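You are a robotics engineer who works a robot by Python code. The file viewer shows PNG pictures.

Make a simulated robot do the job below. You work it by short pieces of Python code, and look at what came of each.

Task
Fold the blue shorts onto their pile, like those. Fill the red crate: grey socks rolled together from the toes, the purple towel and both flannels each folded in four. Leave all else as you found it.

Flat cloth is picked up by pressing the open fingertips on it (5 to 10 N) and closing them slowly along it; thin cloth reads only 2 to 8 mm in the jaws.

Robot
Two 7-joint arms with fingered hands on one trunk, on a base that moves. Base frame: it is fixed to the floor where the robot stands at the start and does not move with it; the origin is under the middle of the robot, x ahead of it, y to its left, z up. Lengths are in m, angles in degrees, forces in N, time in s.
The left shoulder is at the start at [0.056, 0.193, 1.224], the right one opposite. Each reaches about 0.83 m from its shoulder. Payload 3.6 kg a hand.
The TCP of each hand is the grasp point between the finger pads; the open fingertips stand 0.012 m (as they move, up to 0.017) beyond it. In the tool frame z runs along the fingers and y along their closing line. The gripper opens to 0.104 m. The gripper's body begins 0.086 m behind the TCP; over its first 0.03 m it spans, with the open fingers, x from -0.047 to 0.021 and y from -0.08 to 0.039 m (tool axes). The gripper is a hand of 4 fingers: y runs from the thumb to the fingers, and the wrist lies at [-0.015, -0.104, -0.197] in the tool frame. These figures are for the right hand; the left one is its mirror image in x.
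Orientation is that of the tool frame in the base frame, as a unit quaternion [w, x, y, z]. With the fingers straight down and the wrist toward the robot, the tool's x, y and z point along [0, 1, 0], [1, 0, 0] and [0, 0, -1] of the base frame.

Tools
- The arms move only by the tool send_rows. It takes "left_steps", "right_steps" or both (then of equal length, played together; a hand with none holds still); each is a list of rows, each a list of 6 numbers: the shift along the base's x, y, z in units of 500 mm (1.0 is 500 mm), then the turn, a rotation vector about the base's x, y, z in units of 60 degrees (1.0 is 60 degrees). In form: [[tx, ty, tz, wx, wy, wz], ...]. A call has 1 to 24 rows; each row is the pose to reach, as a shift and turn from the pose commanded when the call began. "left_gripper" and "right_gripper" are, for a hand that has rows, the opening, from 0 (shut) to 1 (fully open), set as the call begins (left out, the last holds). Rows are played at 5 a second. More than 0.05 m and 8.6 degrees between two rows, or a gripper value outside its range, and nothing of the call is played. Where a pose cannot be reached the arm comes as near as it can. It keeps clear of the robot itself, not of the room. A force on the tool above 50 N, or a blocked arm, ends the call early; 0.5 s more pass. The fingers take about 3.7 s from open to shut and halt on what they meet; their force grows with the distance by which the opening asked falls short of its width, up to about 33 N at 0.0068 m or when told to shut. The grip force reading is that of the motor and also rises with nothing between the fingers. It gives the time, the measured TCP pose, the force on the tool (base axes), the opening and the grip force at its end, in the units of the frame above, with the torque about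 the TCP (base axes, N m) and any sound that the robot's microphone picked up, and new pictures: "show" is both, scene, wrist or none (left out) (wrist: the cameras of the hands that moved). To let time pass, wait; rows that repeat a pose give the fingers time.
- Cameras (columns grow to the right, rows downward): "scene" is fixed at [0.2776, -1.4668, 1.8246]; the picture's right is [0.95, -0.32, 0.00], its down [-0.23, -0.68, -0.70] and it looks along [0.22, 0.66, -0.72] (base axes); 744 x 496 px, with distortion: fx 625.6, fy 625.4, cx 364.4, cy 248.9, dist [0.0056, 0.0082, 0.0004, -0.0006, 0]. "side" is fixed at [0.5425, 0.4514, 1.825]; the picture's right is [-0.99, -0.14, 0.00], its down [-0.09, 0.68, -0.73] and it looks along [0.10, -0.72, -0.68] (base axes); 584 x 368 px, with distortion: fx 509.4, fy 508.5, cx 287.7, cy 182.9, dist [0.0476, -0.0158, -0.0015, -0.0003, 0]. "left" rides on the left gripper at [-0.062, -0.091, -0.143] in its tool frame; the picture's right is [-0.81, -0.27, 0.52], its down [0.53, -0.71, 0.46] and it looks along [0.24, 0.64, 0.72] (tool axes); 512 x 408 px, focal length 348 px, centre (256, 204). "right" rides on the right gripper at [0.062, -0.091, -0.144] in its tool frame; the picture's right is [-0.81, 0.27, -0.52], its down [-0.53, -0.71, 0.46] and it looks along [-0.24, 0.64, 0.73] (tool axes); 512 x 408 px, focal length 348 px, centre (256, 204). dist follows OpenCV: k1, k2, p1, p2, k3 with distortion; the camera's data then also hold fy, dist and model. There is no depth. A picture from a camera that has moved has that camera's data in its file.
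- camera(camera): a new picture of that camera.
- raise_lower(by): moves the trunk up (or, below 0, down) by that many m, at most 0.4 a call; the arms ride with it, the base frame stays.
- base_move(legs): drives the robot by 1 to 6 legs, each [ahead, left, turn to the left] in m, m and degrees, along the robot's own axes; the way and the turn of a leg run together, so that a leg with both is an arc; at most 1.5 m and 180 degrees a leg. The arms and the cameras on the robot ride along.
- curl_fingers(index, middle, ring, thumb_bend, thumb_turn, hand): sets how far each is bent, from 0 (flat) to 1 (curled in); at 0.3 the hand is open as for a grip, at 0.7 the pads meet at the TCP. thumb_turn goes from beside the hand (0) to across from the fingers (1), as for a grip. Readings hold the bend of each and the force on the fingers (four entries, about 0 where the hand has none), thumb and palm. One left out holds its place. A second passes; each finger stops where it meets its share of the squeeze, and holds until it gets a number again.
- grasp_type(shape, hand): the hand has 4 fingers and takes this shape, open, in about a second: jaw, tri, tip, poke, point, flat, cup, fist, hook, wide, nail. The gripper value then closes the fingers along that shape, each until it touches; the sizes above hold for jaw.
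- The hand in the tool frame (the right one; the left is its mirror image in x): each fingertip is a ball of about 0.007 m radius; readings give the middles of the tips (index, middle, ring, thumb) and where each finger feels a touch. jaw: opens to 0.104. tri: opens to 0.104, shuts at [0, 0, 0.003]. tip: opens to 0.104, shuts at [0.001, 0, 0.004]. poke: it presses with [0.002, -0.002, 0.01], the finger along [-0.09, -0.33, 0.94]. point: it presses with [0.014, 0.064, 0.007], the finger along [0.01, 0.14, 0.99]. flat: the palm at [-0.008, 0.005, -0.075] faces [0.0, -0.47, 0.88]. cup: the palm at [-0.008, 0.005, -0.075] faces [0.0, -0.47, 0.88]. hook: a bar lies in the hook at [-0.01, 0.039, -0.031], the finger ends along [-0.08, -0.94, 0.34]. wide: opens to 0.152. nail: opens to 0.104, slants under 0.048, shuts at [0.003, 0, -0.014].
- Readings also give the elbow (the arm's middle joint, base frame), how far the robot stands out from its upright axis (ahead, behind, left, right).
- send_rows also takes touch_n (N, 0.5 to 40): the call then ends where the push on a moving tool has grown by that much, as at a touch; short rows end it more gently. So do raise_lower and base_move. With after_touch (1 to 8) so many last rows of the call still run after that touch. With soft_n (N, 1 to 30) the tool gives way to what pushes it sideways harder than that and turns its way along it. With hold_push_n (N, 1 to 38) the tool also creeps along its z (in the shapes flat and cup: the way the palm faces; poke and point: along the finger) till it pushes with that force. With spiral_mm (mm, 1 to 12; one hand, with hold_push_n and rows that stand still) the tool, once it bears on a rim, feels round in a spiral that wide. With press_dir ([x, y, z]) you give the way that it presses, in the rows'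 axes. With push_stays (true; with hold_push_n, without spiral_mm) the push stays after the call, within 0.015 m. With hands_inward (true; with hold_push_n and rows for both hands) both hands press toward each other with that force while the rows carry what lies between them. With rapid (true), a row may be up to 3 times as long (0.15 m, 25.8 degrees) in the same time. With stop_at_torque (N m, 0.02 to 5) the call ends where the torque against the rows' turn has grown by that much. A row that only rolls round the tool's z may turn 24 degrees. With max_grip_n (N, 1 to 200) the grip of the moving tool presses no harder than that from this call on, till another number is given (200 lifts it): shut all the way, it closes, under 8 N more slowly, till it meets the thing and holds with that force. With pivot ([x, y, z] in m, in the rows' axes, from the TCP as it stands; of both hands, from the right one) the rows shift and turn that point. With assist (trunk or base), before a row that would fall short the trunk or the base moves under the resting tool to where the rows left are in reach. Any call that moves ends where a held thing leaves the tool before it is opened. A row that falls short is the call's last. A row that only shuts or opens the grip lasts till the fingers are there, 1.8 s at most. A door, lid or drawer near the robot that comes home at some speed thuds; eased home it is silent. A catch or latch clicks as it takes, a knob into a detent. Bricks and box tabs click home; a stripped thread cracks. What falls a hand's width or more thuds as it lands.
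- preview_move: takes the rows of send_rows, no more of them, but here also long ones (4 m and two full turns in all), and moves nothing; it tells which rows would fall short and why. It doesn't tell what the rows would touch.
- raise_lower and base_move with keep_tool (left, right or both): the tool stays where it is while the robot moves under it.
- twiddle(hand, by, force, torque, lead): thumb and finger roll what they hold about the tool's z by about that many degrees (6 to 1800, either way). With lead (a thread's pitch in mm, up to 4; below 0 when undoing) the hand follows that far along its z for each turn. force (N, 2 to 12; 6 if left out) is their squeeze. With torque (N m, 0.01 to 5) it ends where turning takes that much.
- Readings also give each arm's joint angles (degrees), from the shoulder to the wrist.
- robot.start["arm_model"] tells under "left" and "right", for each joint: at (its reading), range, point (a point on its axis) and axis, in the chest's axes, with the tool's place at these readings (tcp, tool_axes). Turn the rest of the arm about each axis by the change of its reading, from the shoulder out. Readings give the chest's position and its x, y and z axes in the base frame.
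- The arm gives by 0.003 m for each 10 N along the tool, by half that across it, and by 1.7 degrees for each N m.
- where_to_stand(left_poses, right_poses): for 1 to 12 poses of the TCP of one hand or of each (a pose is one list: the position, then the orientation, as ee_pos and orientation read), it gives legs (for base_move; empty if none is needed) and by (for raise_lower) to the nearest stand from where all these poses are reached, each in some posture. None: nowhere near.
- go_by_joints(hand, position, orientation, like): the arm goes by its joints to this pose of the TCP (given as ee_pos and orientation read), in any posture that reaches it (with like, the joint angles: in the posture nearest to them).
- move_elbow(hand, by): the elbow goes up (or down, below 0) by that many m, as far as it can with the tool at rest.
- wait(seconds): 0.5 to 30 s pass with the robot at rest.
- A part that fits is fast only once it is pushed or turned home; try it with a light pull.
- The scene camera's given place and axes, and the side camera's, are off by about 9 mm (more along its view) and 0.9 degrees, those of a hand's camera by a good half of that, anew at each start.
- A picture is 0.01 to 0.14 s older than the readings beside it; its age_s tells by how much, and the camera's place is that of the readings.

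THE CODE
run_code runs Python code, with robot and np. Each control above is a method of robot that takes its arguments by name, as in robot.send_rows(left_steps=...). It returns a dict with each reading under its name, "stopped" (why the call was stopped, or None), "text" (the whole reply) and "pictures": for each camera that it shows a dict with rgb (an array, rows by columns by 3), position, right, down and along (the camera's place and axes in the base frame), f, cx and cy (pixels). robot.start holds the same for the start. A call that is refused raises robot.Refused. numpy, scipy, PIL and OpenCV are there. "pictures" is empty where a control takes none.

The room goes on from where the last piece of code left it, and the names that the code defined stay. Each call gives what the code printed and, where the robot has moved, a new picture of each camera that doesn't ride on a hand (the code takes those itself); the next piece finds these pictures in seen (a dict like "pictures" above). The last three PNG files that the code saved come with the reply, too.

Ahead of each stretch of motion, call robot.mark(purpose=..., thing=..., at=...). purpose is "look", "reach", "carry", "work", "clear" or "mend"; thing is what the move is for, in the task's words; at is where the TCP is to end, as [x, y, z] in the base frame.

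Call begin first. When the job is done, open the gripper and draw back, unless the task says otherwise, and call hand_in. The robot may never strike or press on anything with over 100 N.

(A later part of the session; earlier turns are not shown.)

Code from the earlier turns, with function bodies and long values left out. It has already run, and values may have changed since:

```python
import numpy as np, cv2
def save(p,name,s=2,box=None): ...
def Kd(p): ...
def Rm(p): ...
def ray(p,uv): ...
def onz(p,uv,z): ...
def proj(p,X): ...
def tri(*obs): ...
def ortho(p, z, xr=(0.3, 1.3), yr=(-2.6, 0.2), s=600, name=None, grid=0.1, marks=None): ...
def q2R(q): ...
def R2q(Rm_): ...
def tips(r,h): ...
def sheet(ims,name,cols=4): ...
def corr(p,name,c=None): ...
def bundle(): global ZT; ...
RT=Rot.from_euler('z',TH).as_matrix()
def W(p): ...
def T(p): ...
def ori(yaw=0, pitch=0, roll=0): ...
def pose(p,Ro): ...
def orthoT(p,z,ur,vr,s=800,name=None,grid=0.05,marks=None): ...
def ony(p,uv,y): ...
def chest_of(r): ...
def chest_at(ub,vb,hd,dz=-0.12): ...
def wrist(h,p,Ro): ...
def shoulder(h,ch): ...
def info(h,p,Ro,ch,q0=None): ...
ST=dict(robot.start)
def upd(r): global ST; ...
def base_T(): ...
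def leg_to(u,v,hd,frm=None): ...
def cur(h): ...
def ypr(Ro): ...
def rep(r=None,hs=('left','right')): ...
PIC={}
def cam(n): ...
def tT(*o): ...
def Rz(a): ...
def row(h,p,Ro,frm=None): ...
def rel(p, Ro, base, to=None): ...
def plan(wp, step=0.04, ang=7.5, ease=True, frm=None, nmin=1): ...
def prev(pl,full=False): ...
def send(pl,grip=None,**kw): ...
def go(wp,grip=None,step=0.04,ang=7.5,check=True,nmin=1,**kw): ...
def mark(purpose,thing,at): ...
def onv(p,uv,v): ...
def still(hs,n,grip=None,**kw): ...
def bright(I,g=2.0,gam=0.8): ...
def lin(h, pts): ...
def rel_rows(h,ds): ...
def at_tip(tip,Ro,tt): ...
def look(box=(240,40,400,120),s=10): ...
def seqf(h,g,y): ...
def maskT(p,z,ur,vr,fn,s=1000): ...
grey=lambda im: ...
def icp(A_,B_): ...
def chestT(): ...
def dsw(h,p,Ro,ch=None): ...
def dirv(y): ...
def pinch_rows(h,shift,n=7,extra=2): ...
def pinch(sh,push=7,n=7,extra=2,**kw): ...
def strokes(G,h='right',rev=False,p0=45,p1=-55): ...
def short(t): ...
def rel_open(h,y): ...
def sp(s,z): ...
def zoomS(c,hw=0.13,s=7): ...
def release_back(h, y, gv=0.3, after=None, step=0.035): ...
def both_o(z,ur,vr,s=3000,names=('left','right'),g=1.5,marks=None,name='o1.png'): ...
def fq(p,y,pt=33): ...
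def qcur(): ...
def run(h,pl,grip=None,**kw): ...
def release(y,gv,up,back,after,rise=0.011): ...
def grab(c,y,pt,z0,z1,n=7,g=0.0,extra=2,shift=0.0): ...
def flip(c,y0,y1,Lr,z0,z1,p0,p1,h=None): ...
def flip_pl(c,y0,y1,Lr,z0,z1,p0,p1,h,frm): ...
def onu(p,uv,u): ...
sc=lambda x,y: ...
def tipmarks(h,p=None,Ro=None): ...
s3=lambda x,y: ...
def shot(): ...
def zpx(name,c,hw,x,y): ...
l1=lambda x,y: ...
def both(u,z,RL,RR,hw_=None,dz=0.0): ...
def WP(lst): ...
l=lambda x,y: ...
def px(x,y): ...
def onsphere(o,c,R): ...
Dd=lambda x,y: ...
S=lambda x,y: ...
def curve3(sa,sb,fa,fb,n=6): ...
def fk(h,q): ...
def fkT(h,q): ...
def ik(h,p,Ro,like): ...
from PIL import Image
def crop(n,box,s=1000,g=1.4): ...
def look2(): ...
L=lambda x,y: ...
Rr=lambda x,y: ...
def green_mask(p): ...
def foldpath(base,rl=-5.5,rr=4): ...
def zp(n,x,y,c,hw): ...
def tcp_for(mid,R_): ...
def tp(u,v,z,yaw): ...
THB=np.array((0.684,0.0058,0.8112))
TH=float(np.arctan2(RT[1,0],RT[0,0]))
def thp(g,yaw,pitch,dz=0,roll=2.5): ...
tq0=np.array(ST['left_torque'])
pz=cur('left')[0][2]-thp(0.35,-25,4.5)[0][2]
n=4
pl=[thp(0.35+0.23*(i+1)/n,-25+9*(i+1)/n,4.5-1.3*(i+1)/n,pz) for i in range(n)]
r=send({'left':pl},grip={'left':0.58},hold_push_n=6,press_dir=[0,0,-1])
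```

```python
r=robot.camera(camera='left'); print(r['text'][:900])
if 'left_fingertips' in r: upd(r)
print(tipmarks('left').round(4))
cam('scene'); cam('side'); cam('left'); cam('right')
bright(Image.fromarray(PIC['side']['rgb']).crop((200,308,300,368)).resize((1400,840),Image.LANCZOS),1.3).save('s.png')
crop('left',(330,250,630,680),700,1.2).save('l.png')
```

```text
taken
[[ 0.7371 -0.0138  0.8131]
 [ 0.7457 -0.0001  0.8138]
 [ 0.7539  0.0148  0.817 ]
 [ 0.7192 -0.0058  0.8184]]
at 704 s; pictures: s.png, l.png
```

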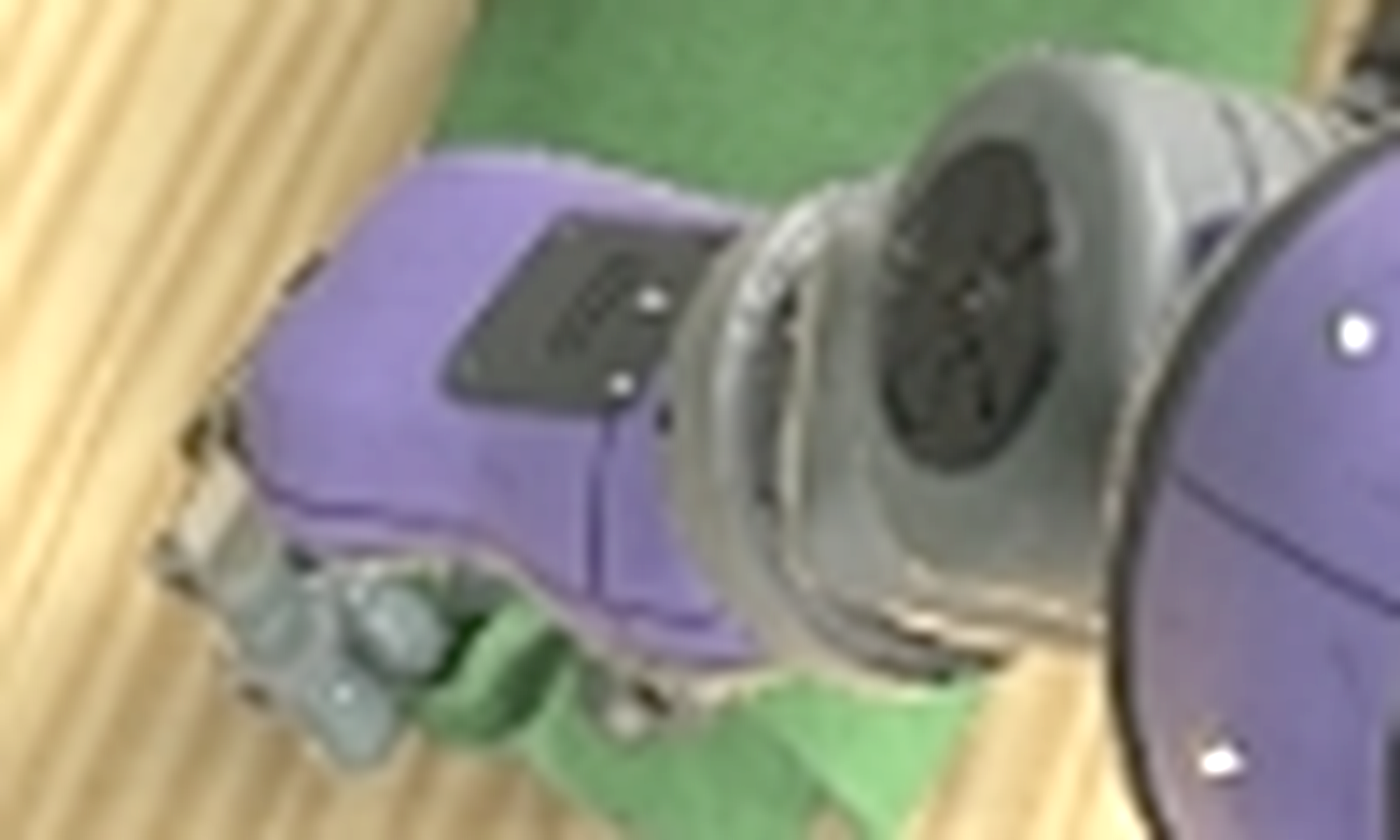

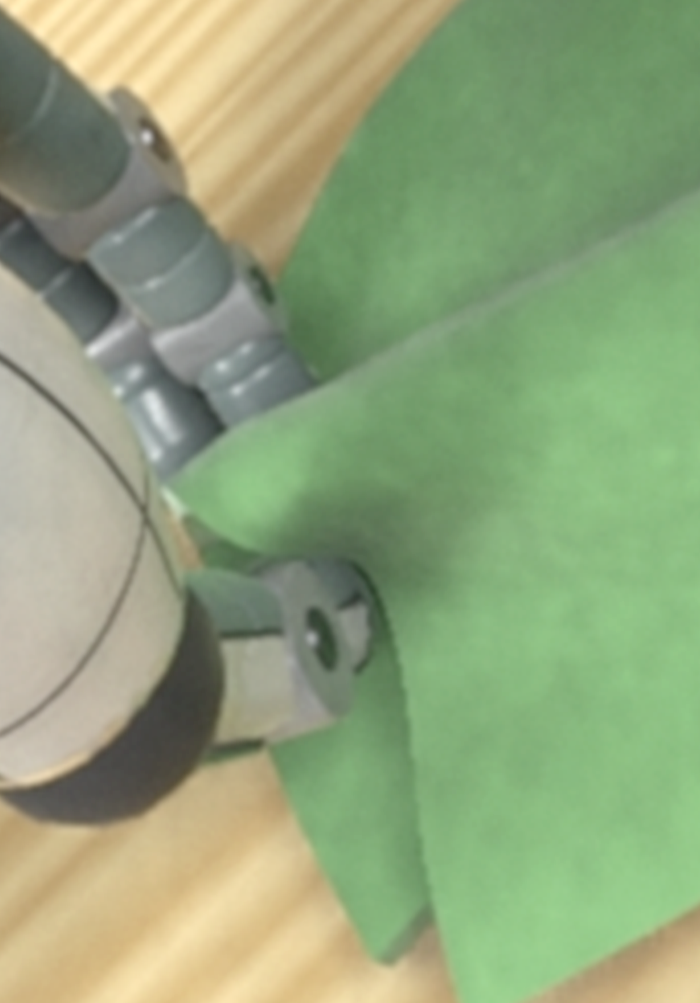

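```python
p0,R0_=cur('left')
mark('clear','green flannel',p0+[-0.02,0.0,0.09])
pl=[(p0+[a,0,z],R0_) for a,z in ((0,0.0015),(0,0.003),(0,0.006),(0,0.012),(0,0.022),(-0.002,0.036),(-0.008,0.055),(-0.018,0.075),(-0.028,0.088),(-0.032,0.092))]
r=run('left',pl,grip=0.3)
print(ST['left_bend'])
look2(); cam('scene'); cam('side')
sheet([bright(orthoT(PIC[n],0.808,(0.58,0.82),(-0.30,0.06),2200,grid=0.02),1.15) for n in ('left','right','scene','side')],'o1.png',2)
bright(Image.fromarray(PIC['side']['rgb']).crop((200,308,300,368)).resize((1400,840),Image.LANCZOS),1.3).save('r.png')
```

```text
left p [ 0.6882 -0.0046  0.904 ] ypr [-16.1   3.3   2.3] F [0.1, 0.5, 0.2] w 0.0319 gf 0.1 ff [0.0, 0.0, 0.1, 0.1, 0.0, 0.0] q [-33, 126, 43, 103, 64, -32, 52] elb [0.37 0.19 1.22]
base [ 0.086 -0.229 -2.85 ] t 706.0 
[0.58, 0.58, 0.58, 0.57, 1.0]
at 706 s; pictures: scene, side, l.png, o1.png, r.png
```

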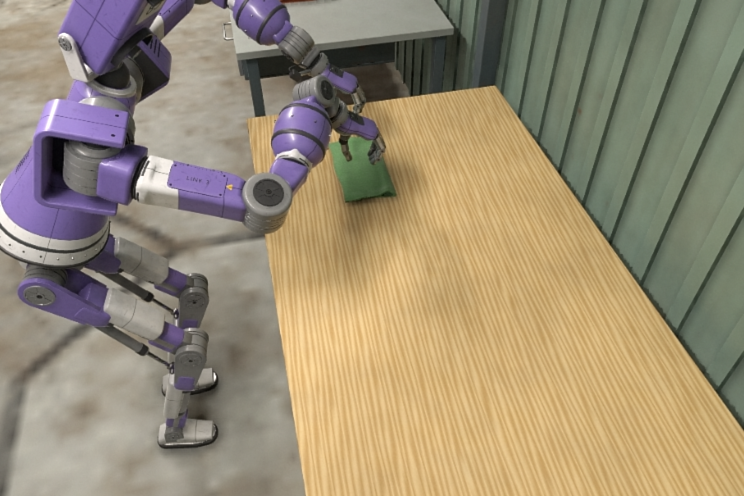

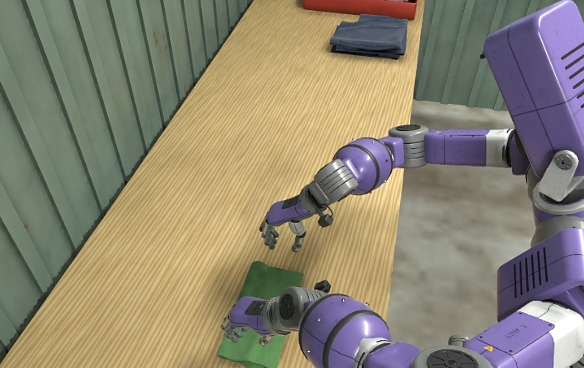

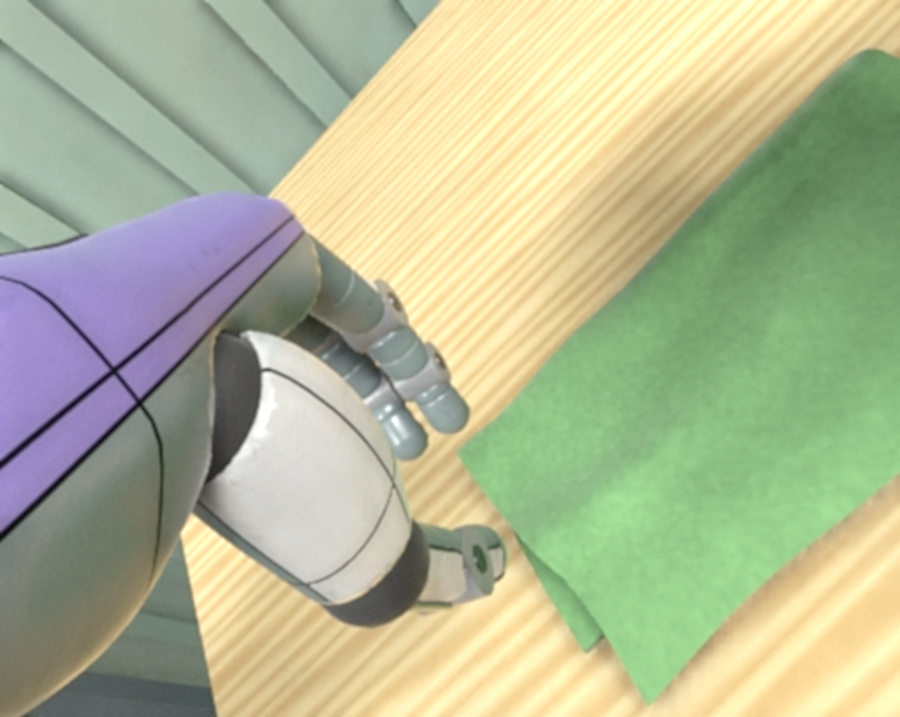

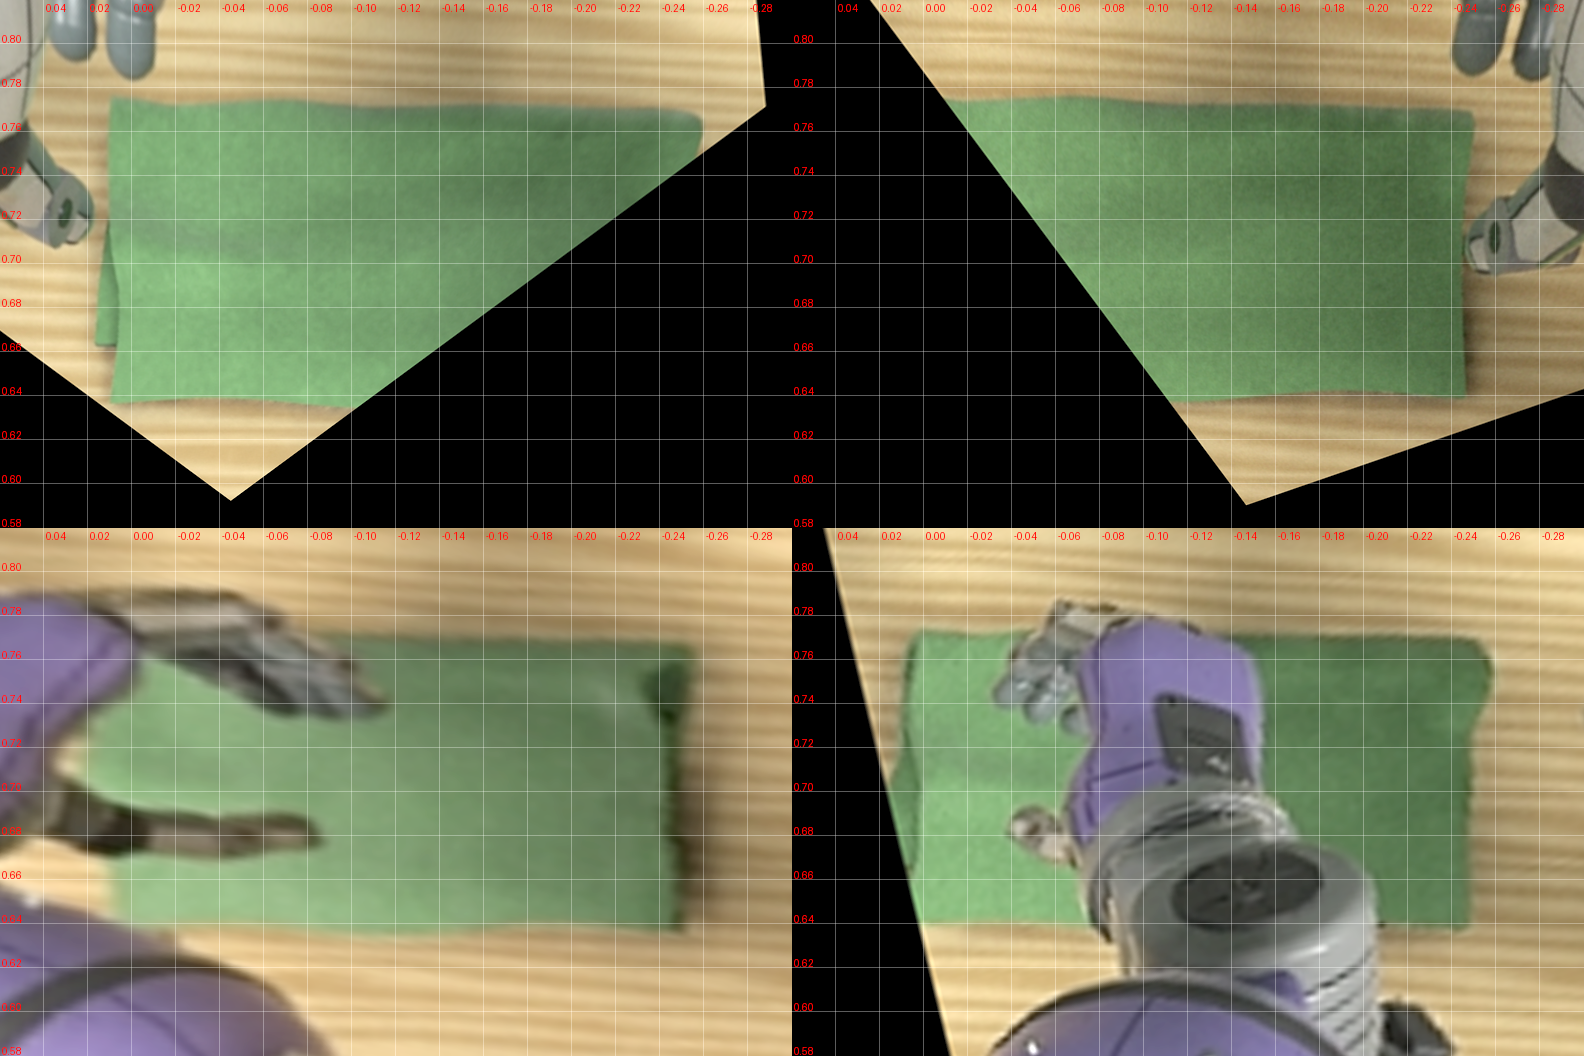

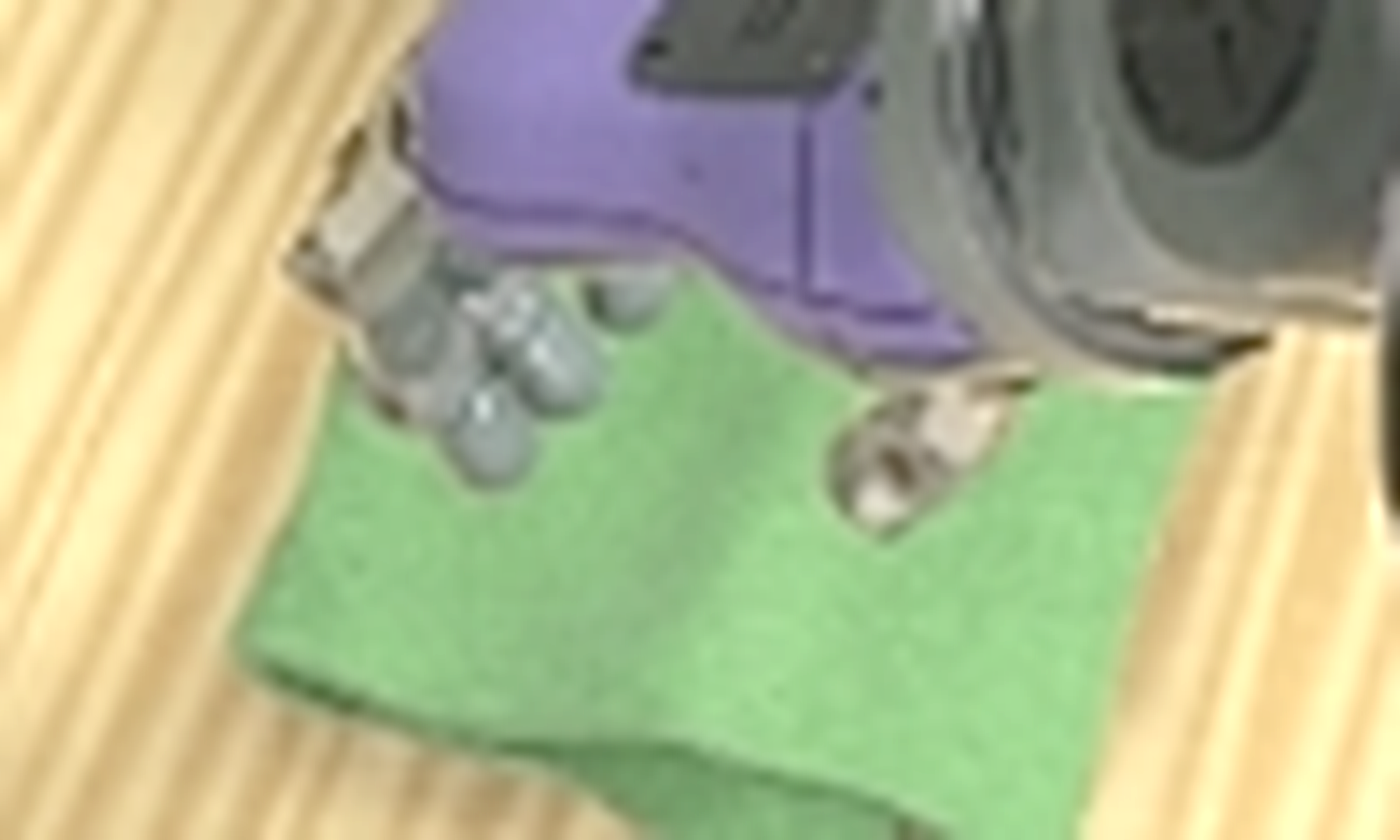

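```python
B=(0.185,-0.20,-2.85)
uc,vc=0.708,-0.119
hl=rel((0.70,0.11,1.02),ori(-78,20,0),B); hr=rel((uc,vc,0.915),ori(89,1,0),B)
chk={'left':[hl]*4,'right':[hr,rel((uc,vc,0.82),ori(89,1,0),B),rel((uc,vc,0.96),ori(89,1,0),B),rel((0.69,-0.33,1.025),ori(0,3,0),B)]}
print([round(dsw('right',*a),3) for a in chk['right']],dsw('left',*hl))
t=prev(plan(chk,0.045,8.5)); print(t); assert 'every row' in t
mark('reach','green flannel',(uc,vc,0.82))
pl=plan({'left':[((0.66,0.04,0.97),ori(-45,12,1)),hl],'right':[((0.65,-0.21,0.93),ori(40,1,2)),hr]},0.04,8)
t=prev(pl); assert 'every row' in t,t
r=send(pl,grip={'left':0.35,'right':0.5}); rep(r)
assert not r['stopped']
r=upd(robot.base_move(legs=[leg_to(*B)])); rep(r)
look2(); cam('scene'); cam('side')
sheet([bright(orthoT(PIC[n],0.808,(0.58,0.82),(-0.30,0.06),2200,grid=0.02),1.15) for n in ('left','right','scene','side')],'o1.png',2)
```

```text
[np.float64(0.501), np.float64(0.517), np.float64(0.5), np.float64(0.336)] 0.5021332238653152
every row is in reach
left p [0.6    0.0811 1.0211] ypr [-77.9  20.2   0.3] F [-0.2, 0.4, 0.5] w 0.0371 gf 0.0 ff [0.0, 0.0, 0.0, 0.0, 0.0, 0.0] q [-38, 105, 65, 79, 153, -74, -82] elb [0.29 0.25 1.18]
right p [ 0.6087 -0.1475  0.9156] ypr [89.   1.  -0.1] F [-0.9, 0.3, 0.3] w 0.0512 gf 0.1 ff [0.0, 0.1, 0.0, 0.0, 0.0, 0.0] q [100, 12, -66, 79, 86, -72, -32] elb [ 0.45 -0.48  1.05]
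base [ 0.086 -0.229 -2.85 ] t 709.1 
left p [0.6994 0.1102 1.0202] ypr [-77.8  19.9  -0.1] F [0.6, 0.7, 0.2] w 0.0371 gf 0.0 ff [0.0, 0.0, 0.0, 0.0, 0.1, 0.1] q [-38, 106, 65, 78, 152, -74, -82] elb [0.39 0.27 1.18]
right p [ 0.7068 -0.1193  0.9148] ypr [88.8  1.  -0. ] F [-0.2, 0.4, 0.1] w 0.0512 gf 0.1 ff [0.0, 0.1, 0.0, 0.1, 0.1, 0.0] q [100, 12, -66, 79, 86, -72, -32] elb [ 0.54 -0.45  1.05]
base [ 0.183 -0.204 -2.75 ] t 710.6
at 711 s; pictures: scene, side, r.png, l.png, o1.png
```

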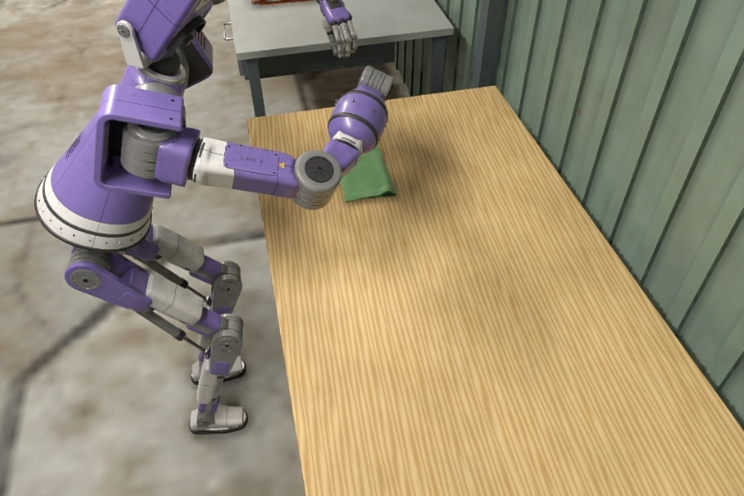

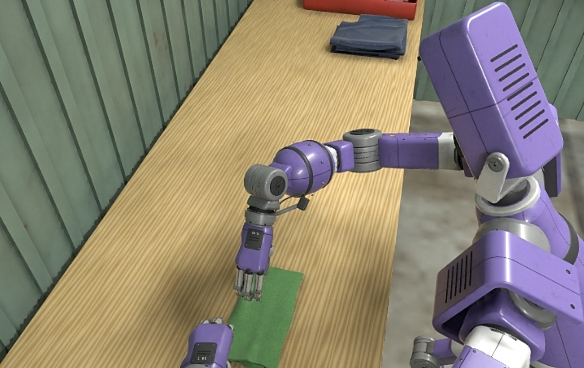

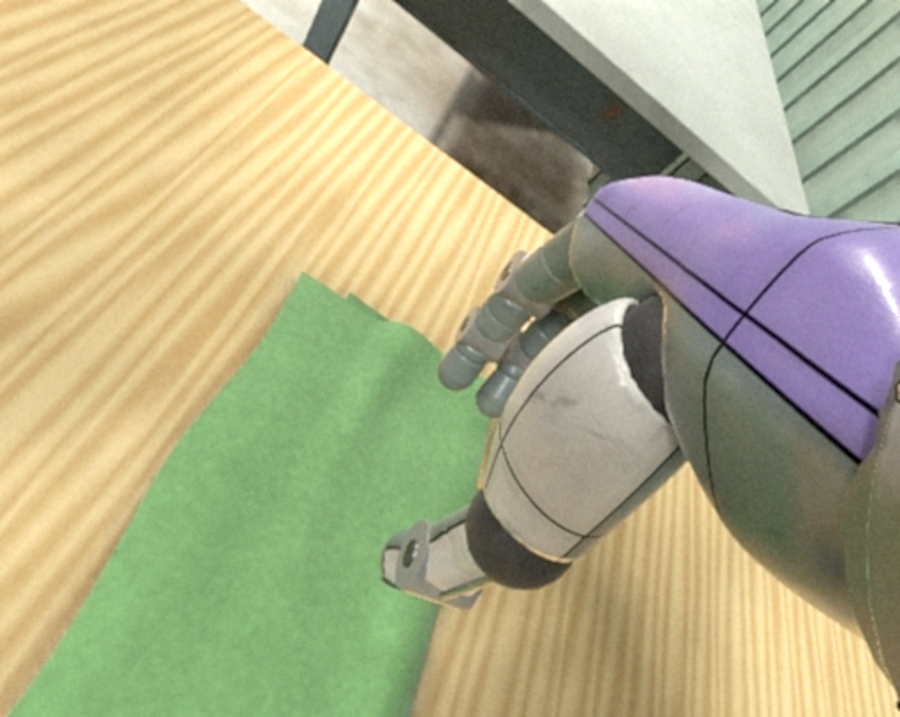

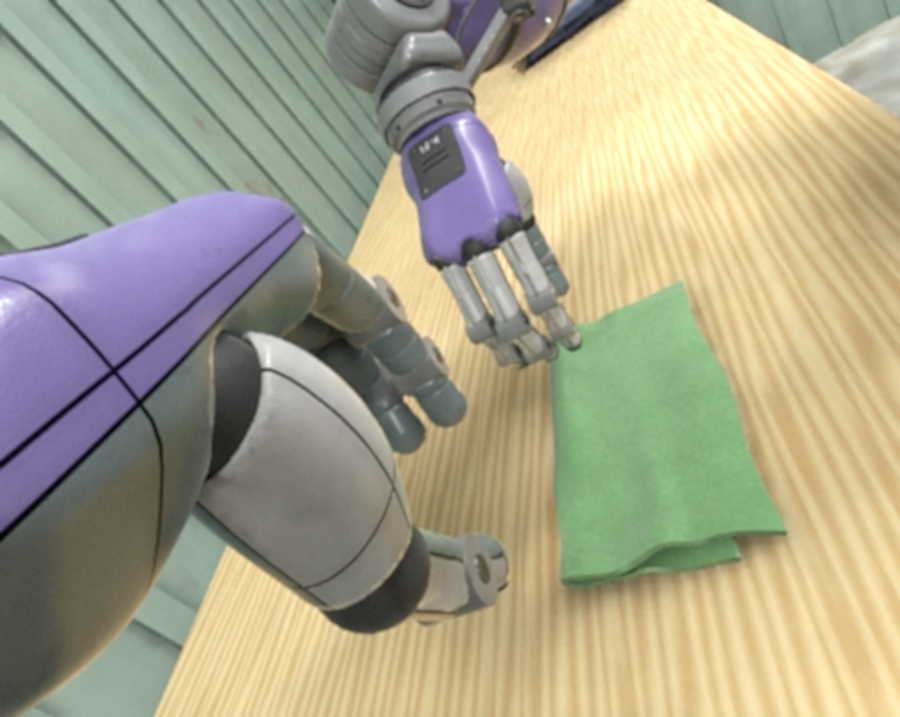

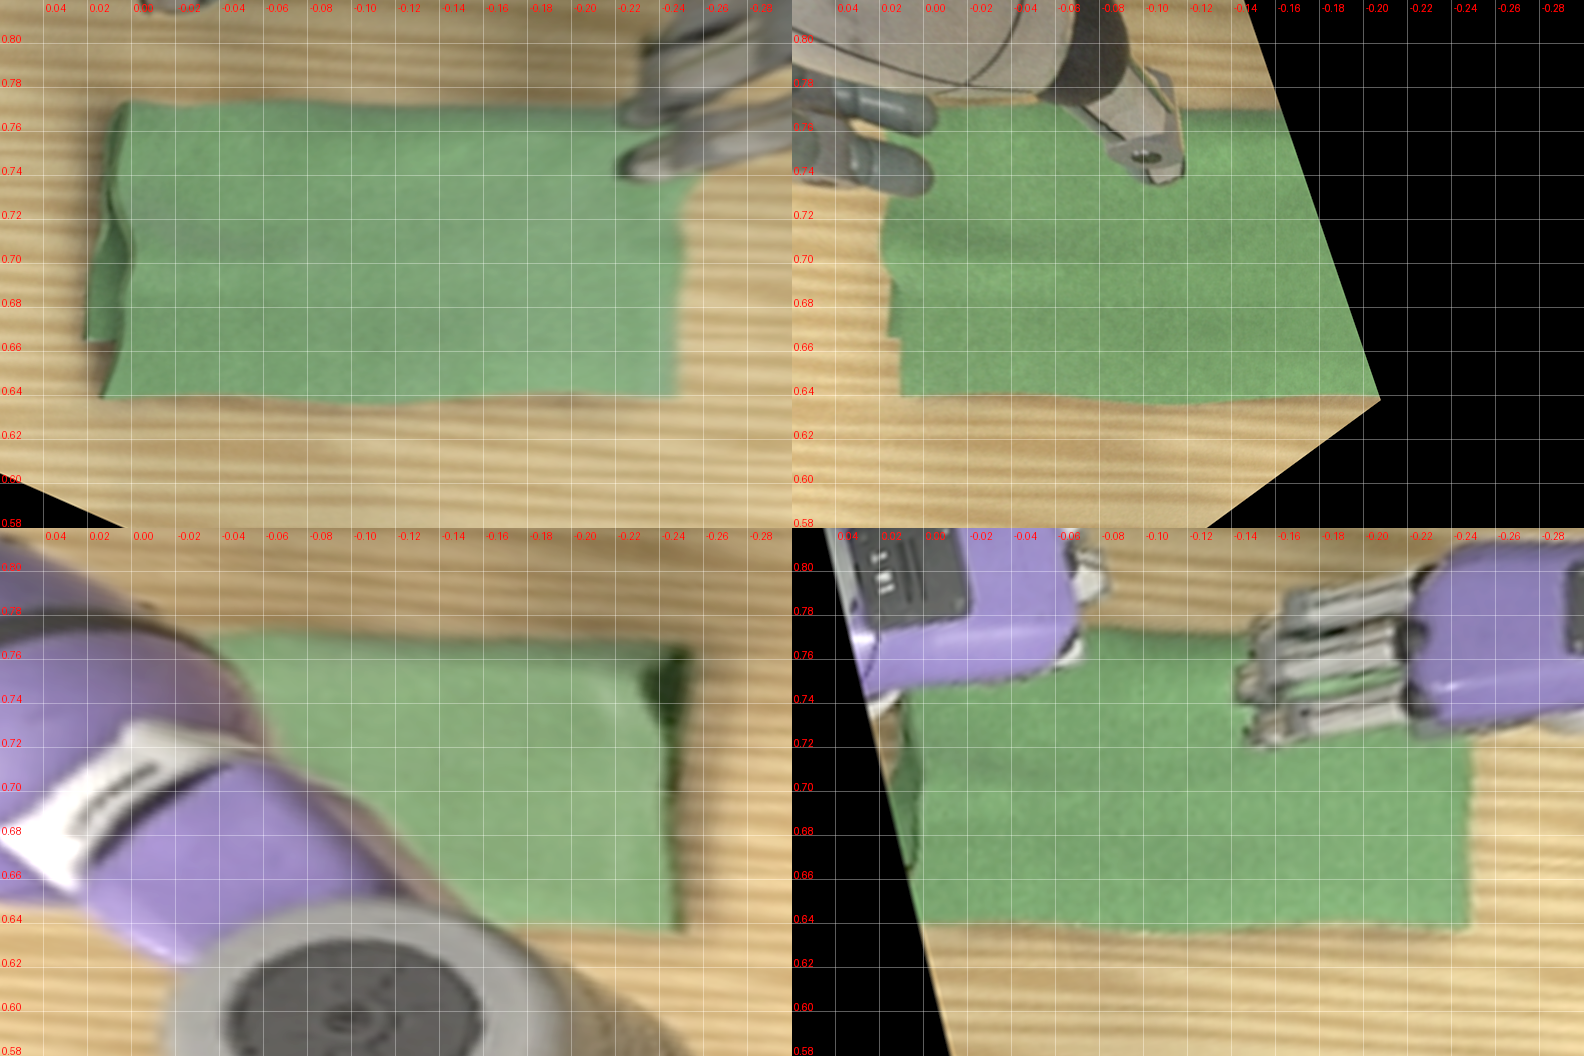

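```python
uc,vc=0.705,-0.118; Rp=ori(90,1,0)
r=go({'right':[((uc,vc,0.85),Rp),((uc,vc,0.8225),Rp)]},step=0.03)
mark('work','green flannel',(uc,vc,0.8175))
r=send({'right':[(np.array((uc,vc,z)),Rp) for z in (0.821,0.8195,0.8185)]},hold_push_n=9); rep(r,['right'])
assert not r['stopped']
print(tipmarks('right').round(4))
r=pinch({'right':np.zeros(3)},push=9,n=9,extra=2)
print(tipmarks('right').round(4))
look2(); cam('scene'); cam('side')
sheet([bright(orthoT(PIC[n],0.808,(0.58,0.82),(-0.30,0.06),2200,grid=0.02),1.15) for n in ('left','right','scene','side')],'o1.png',2)
```

```text
right p [ 0.7041 -0.1179  0.8235] ypr [90.1  1.   0.1] F [-0.9, 0.5, 0.5] w 0.0512 gf 0.1 ff [0.0, 0.0, 0.0, 0.1, 0.0, 0.0] q [91, 10, -69, 74, 83, -65, -41] elb [ 0.53 -0.44  1.01]
base [ 0.183 -0.204 -2.75 ] t 712.5 
right p [ 0.7055 -0.1175  0.8162] ypr [90.1  1.   0.1] F [-2.0, -1.1, 9.9] w 0.052 gf 0.1 ff [0.0, 0.0, 0.0, 0.1, 0.0, 0.0] q [91, 10, -69, 72, 82, -65, -42] elb [ 0.53 -0.44  1.  ]
base [ 0.183 -0.204 -2.75 ] t 713.5 
[[ 0.6992 -0.0846  0.8123]
 [ 0.7158 -0.0853  0.8129]
 [ 0.7333 -0.0846  0.8177]
 [ 0.7055 -0.153   0.8127]]
right p [ 0.706  -0.1183  0.8158] ypr [90.1  0.9 -0.2] F [-0.1, -2.3, 8.8] w 0.0 gf 33.3 ff [0.1, 0.0, 0.1, 0.1, 0.0, 0.0] q [91, 10, -69, 72, 82, -65, -42] elb [ 0.53 -0.44  1.  ]
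base [ 0.183 -0.204 -2.75 ] t 718.4 
[[ 0.6998 -0.1199  0.8122]
 [ 0.7169 -0.1181  0.8127]
 [ 0.7345 -0.1194  0.8159]
 [ 0.7053 -0.1396  0.8123]]
at 718 s; pictures: scene, side, r.png, l.png, o1.png
```

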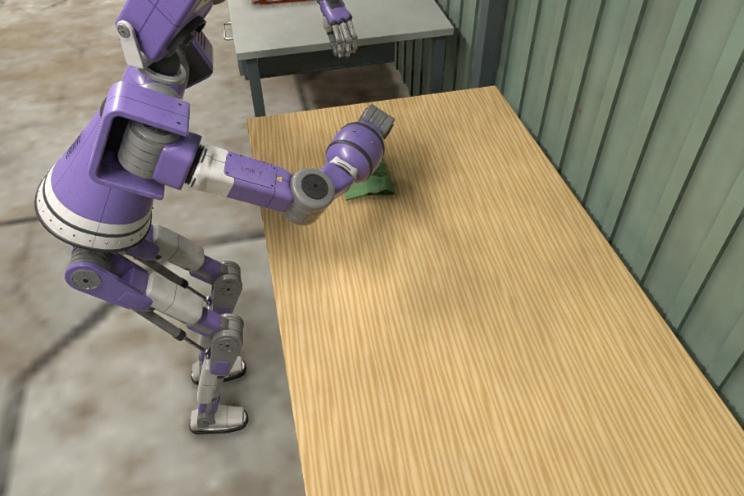

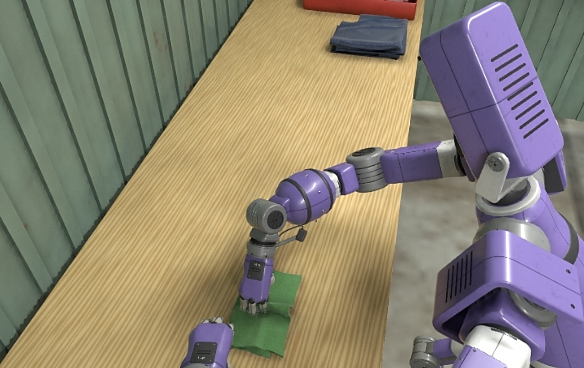

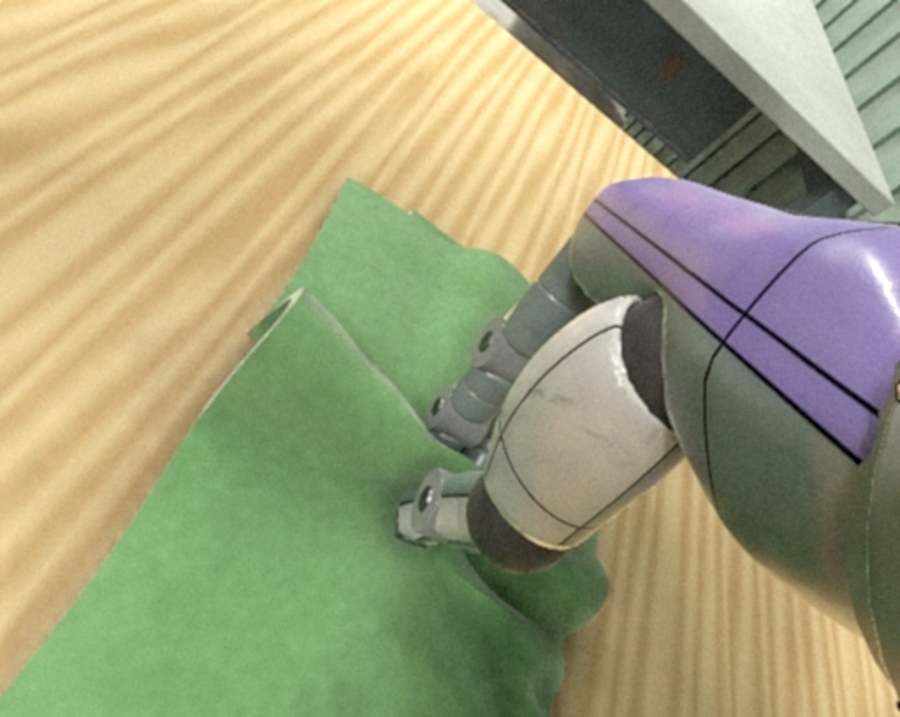

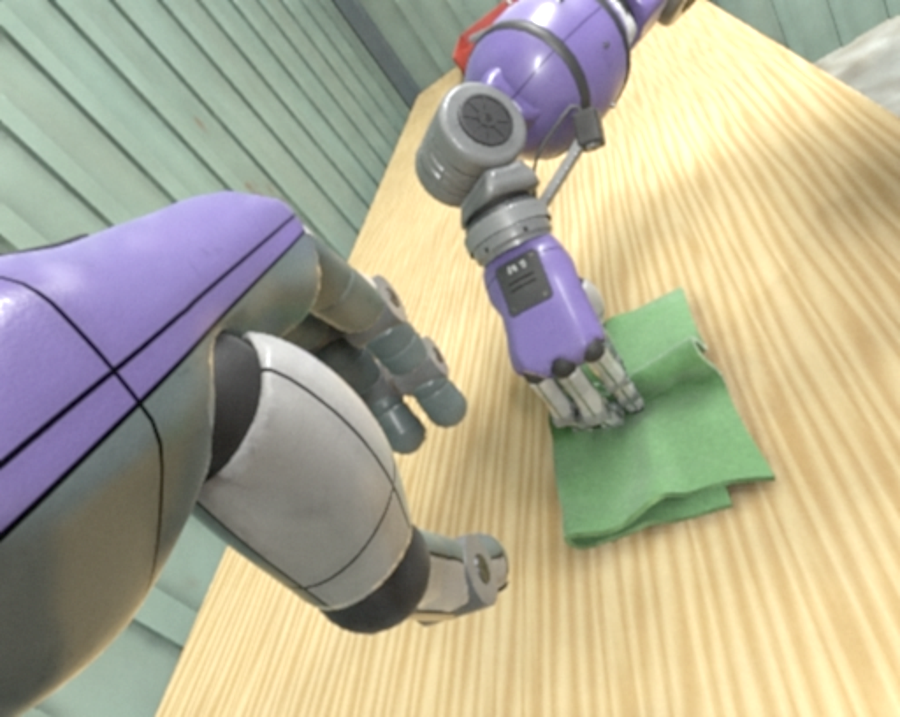

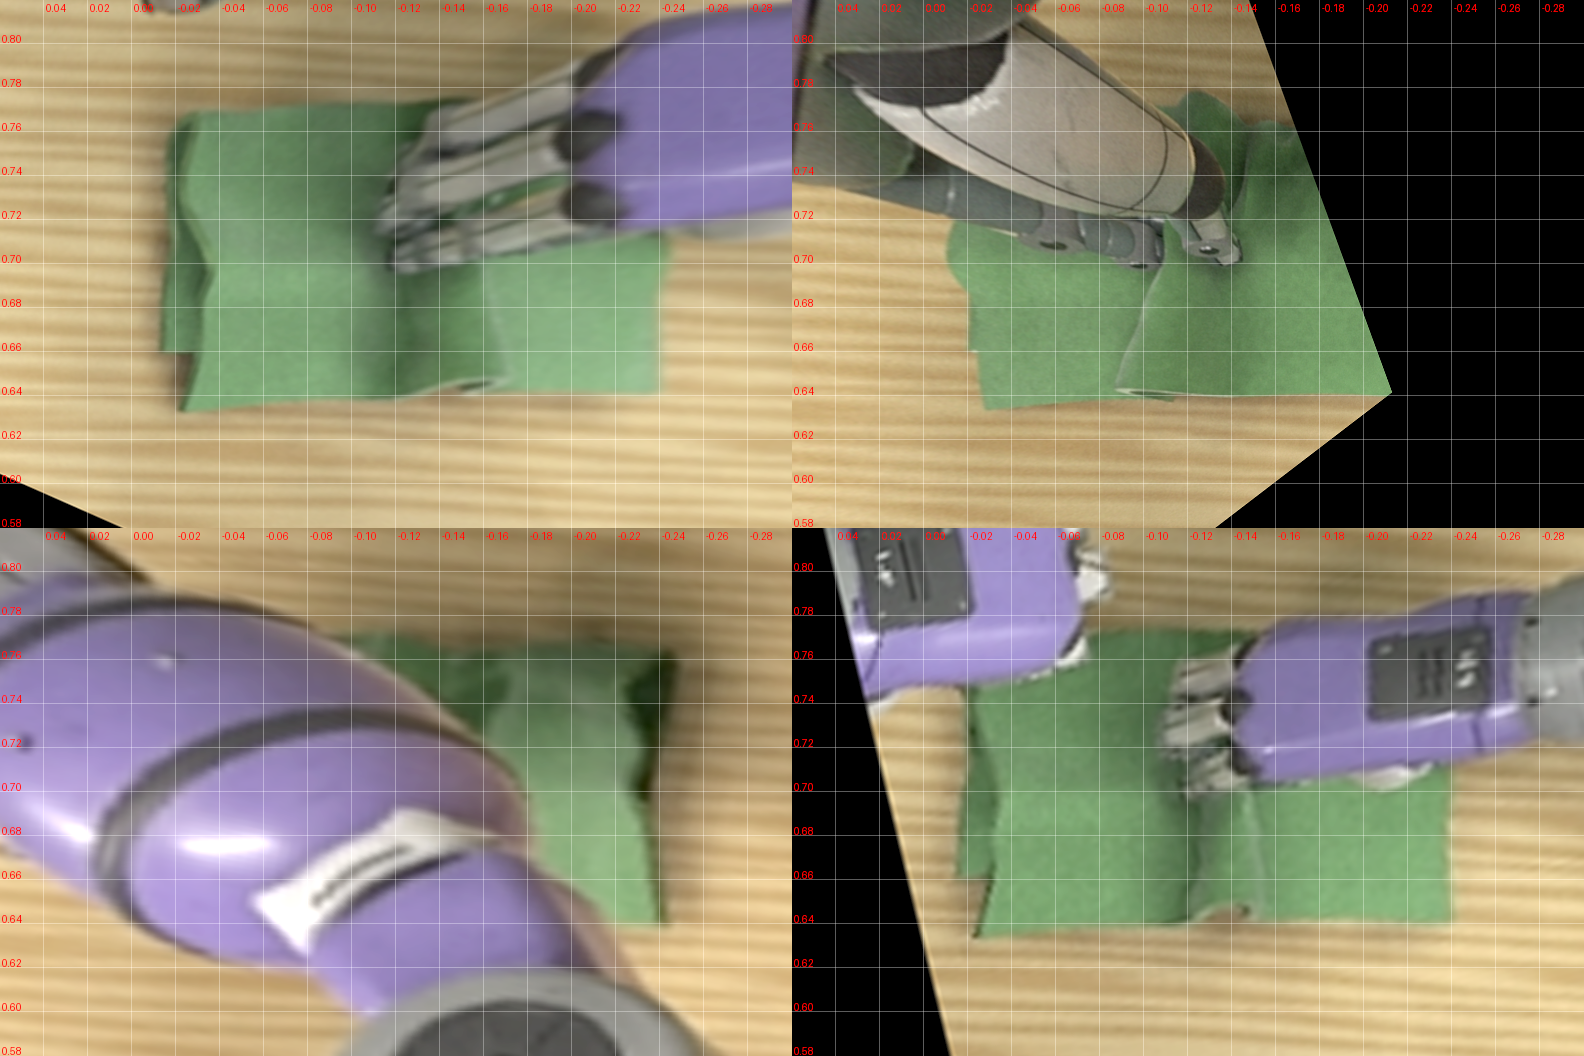

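```python
pR,RR=cur('right')
mark('work','green flannel',pR+[0,0,0.14])
zs=[0.003,0.008,0.016,0.028,0.044,0.062,0.082,0.102,0.12,0.134,0.14]
r=run('right',[(pR+[0,0,z],RR) for z in zs])
look2(); zoomS((0.705,-0.13,0.89),0.15)
```

```text
right p [ 0.7055 -0.1177  0.9501] ypr [90.1  1.   0.1] F [-0.6, 0.6, -0.3] w 0.0 gf 32.9 ff [0.0, 0.0, 0.1, 0.1, 0.0, 0.0] q [103, 11, -64, 79, 88, -76, -32] elb [ 0.55 -0.45  1.07]
base [ 0.183 -0.204 -2.75 ] t 721.6
at 723 s; pictures: scene, side, r.png, l.png, zoom.png
```

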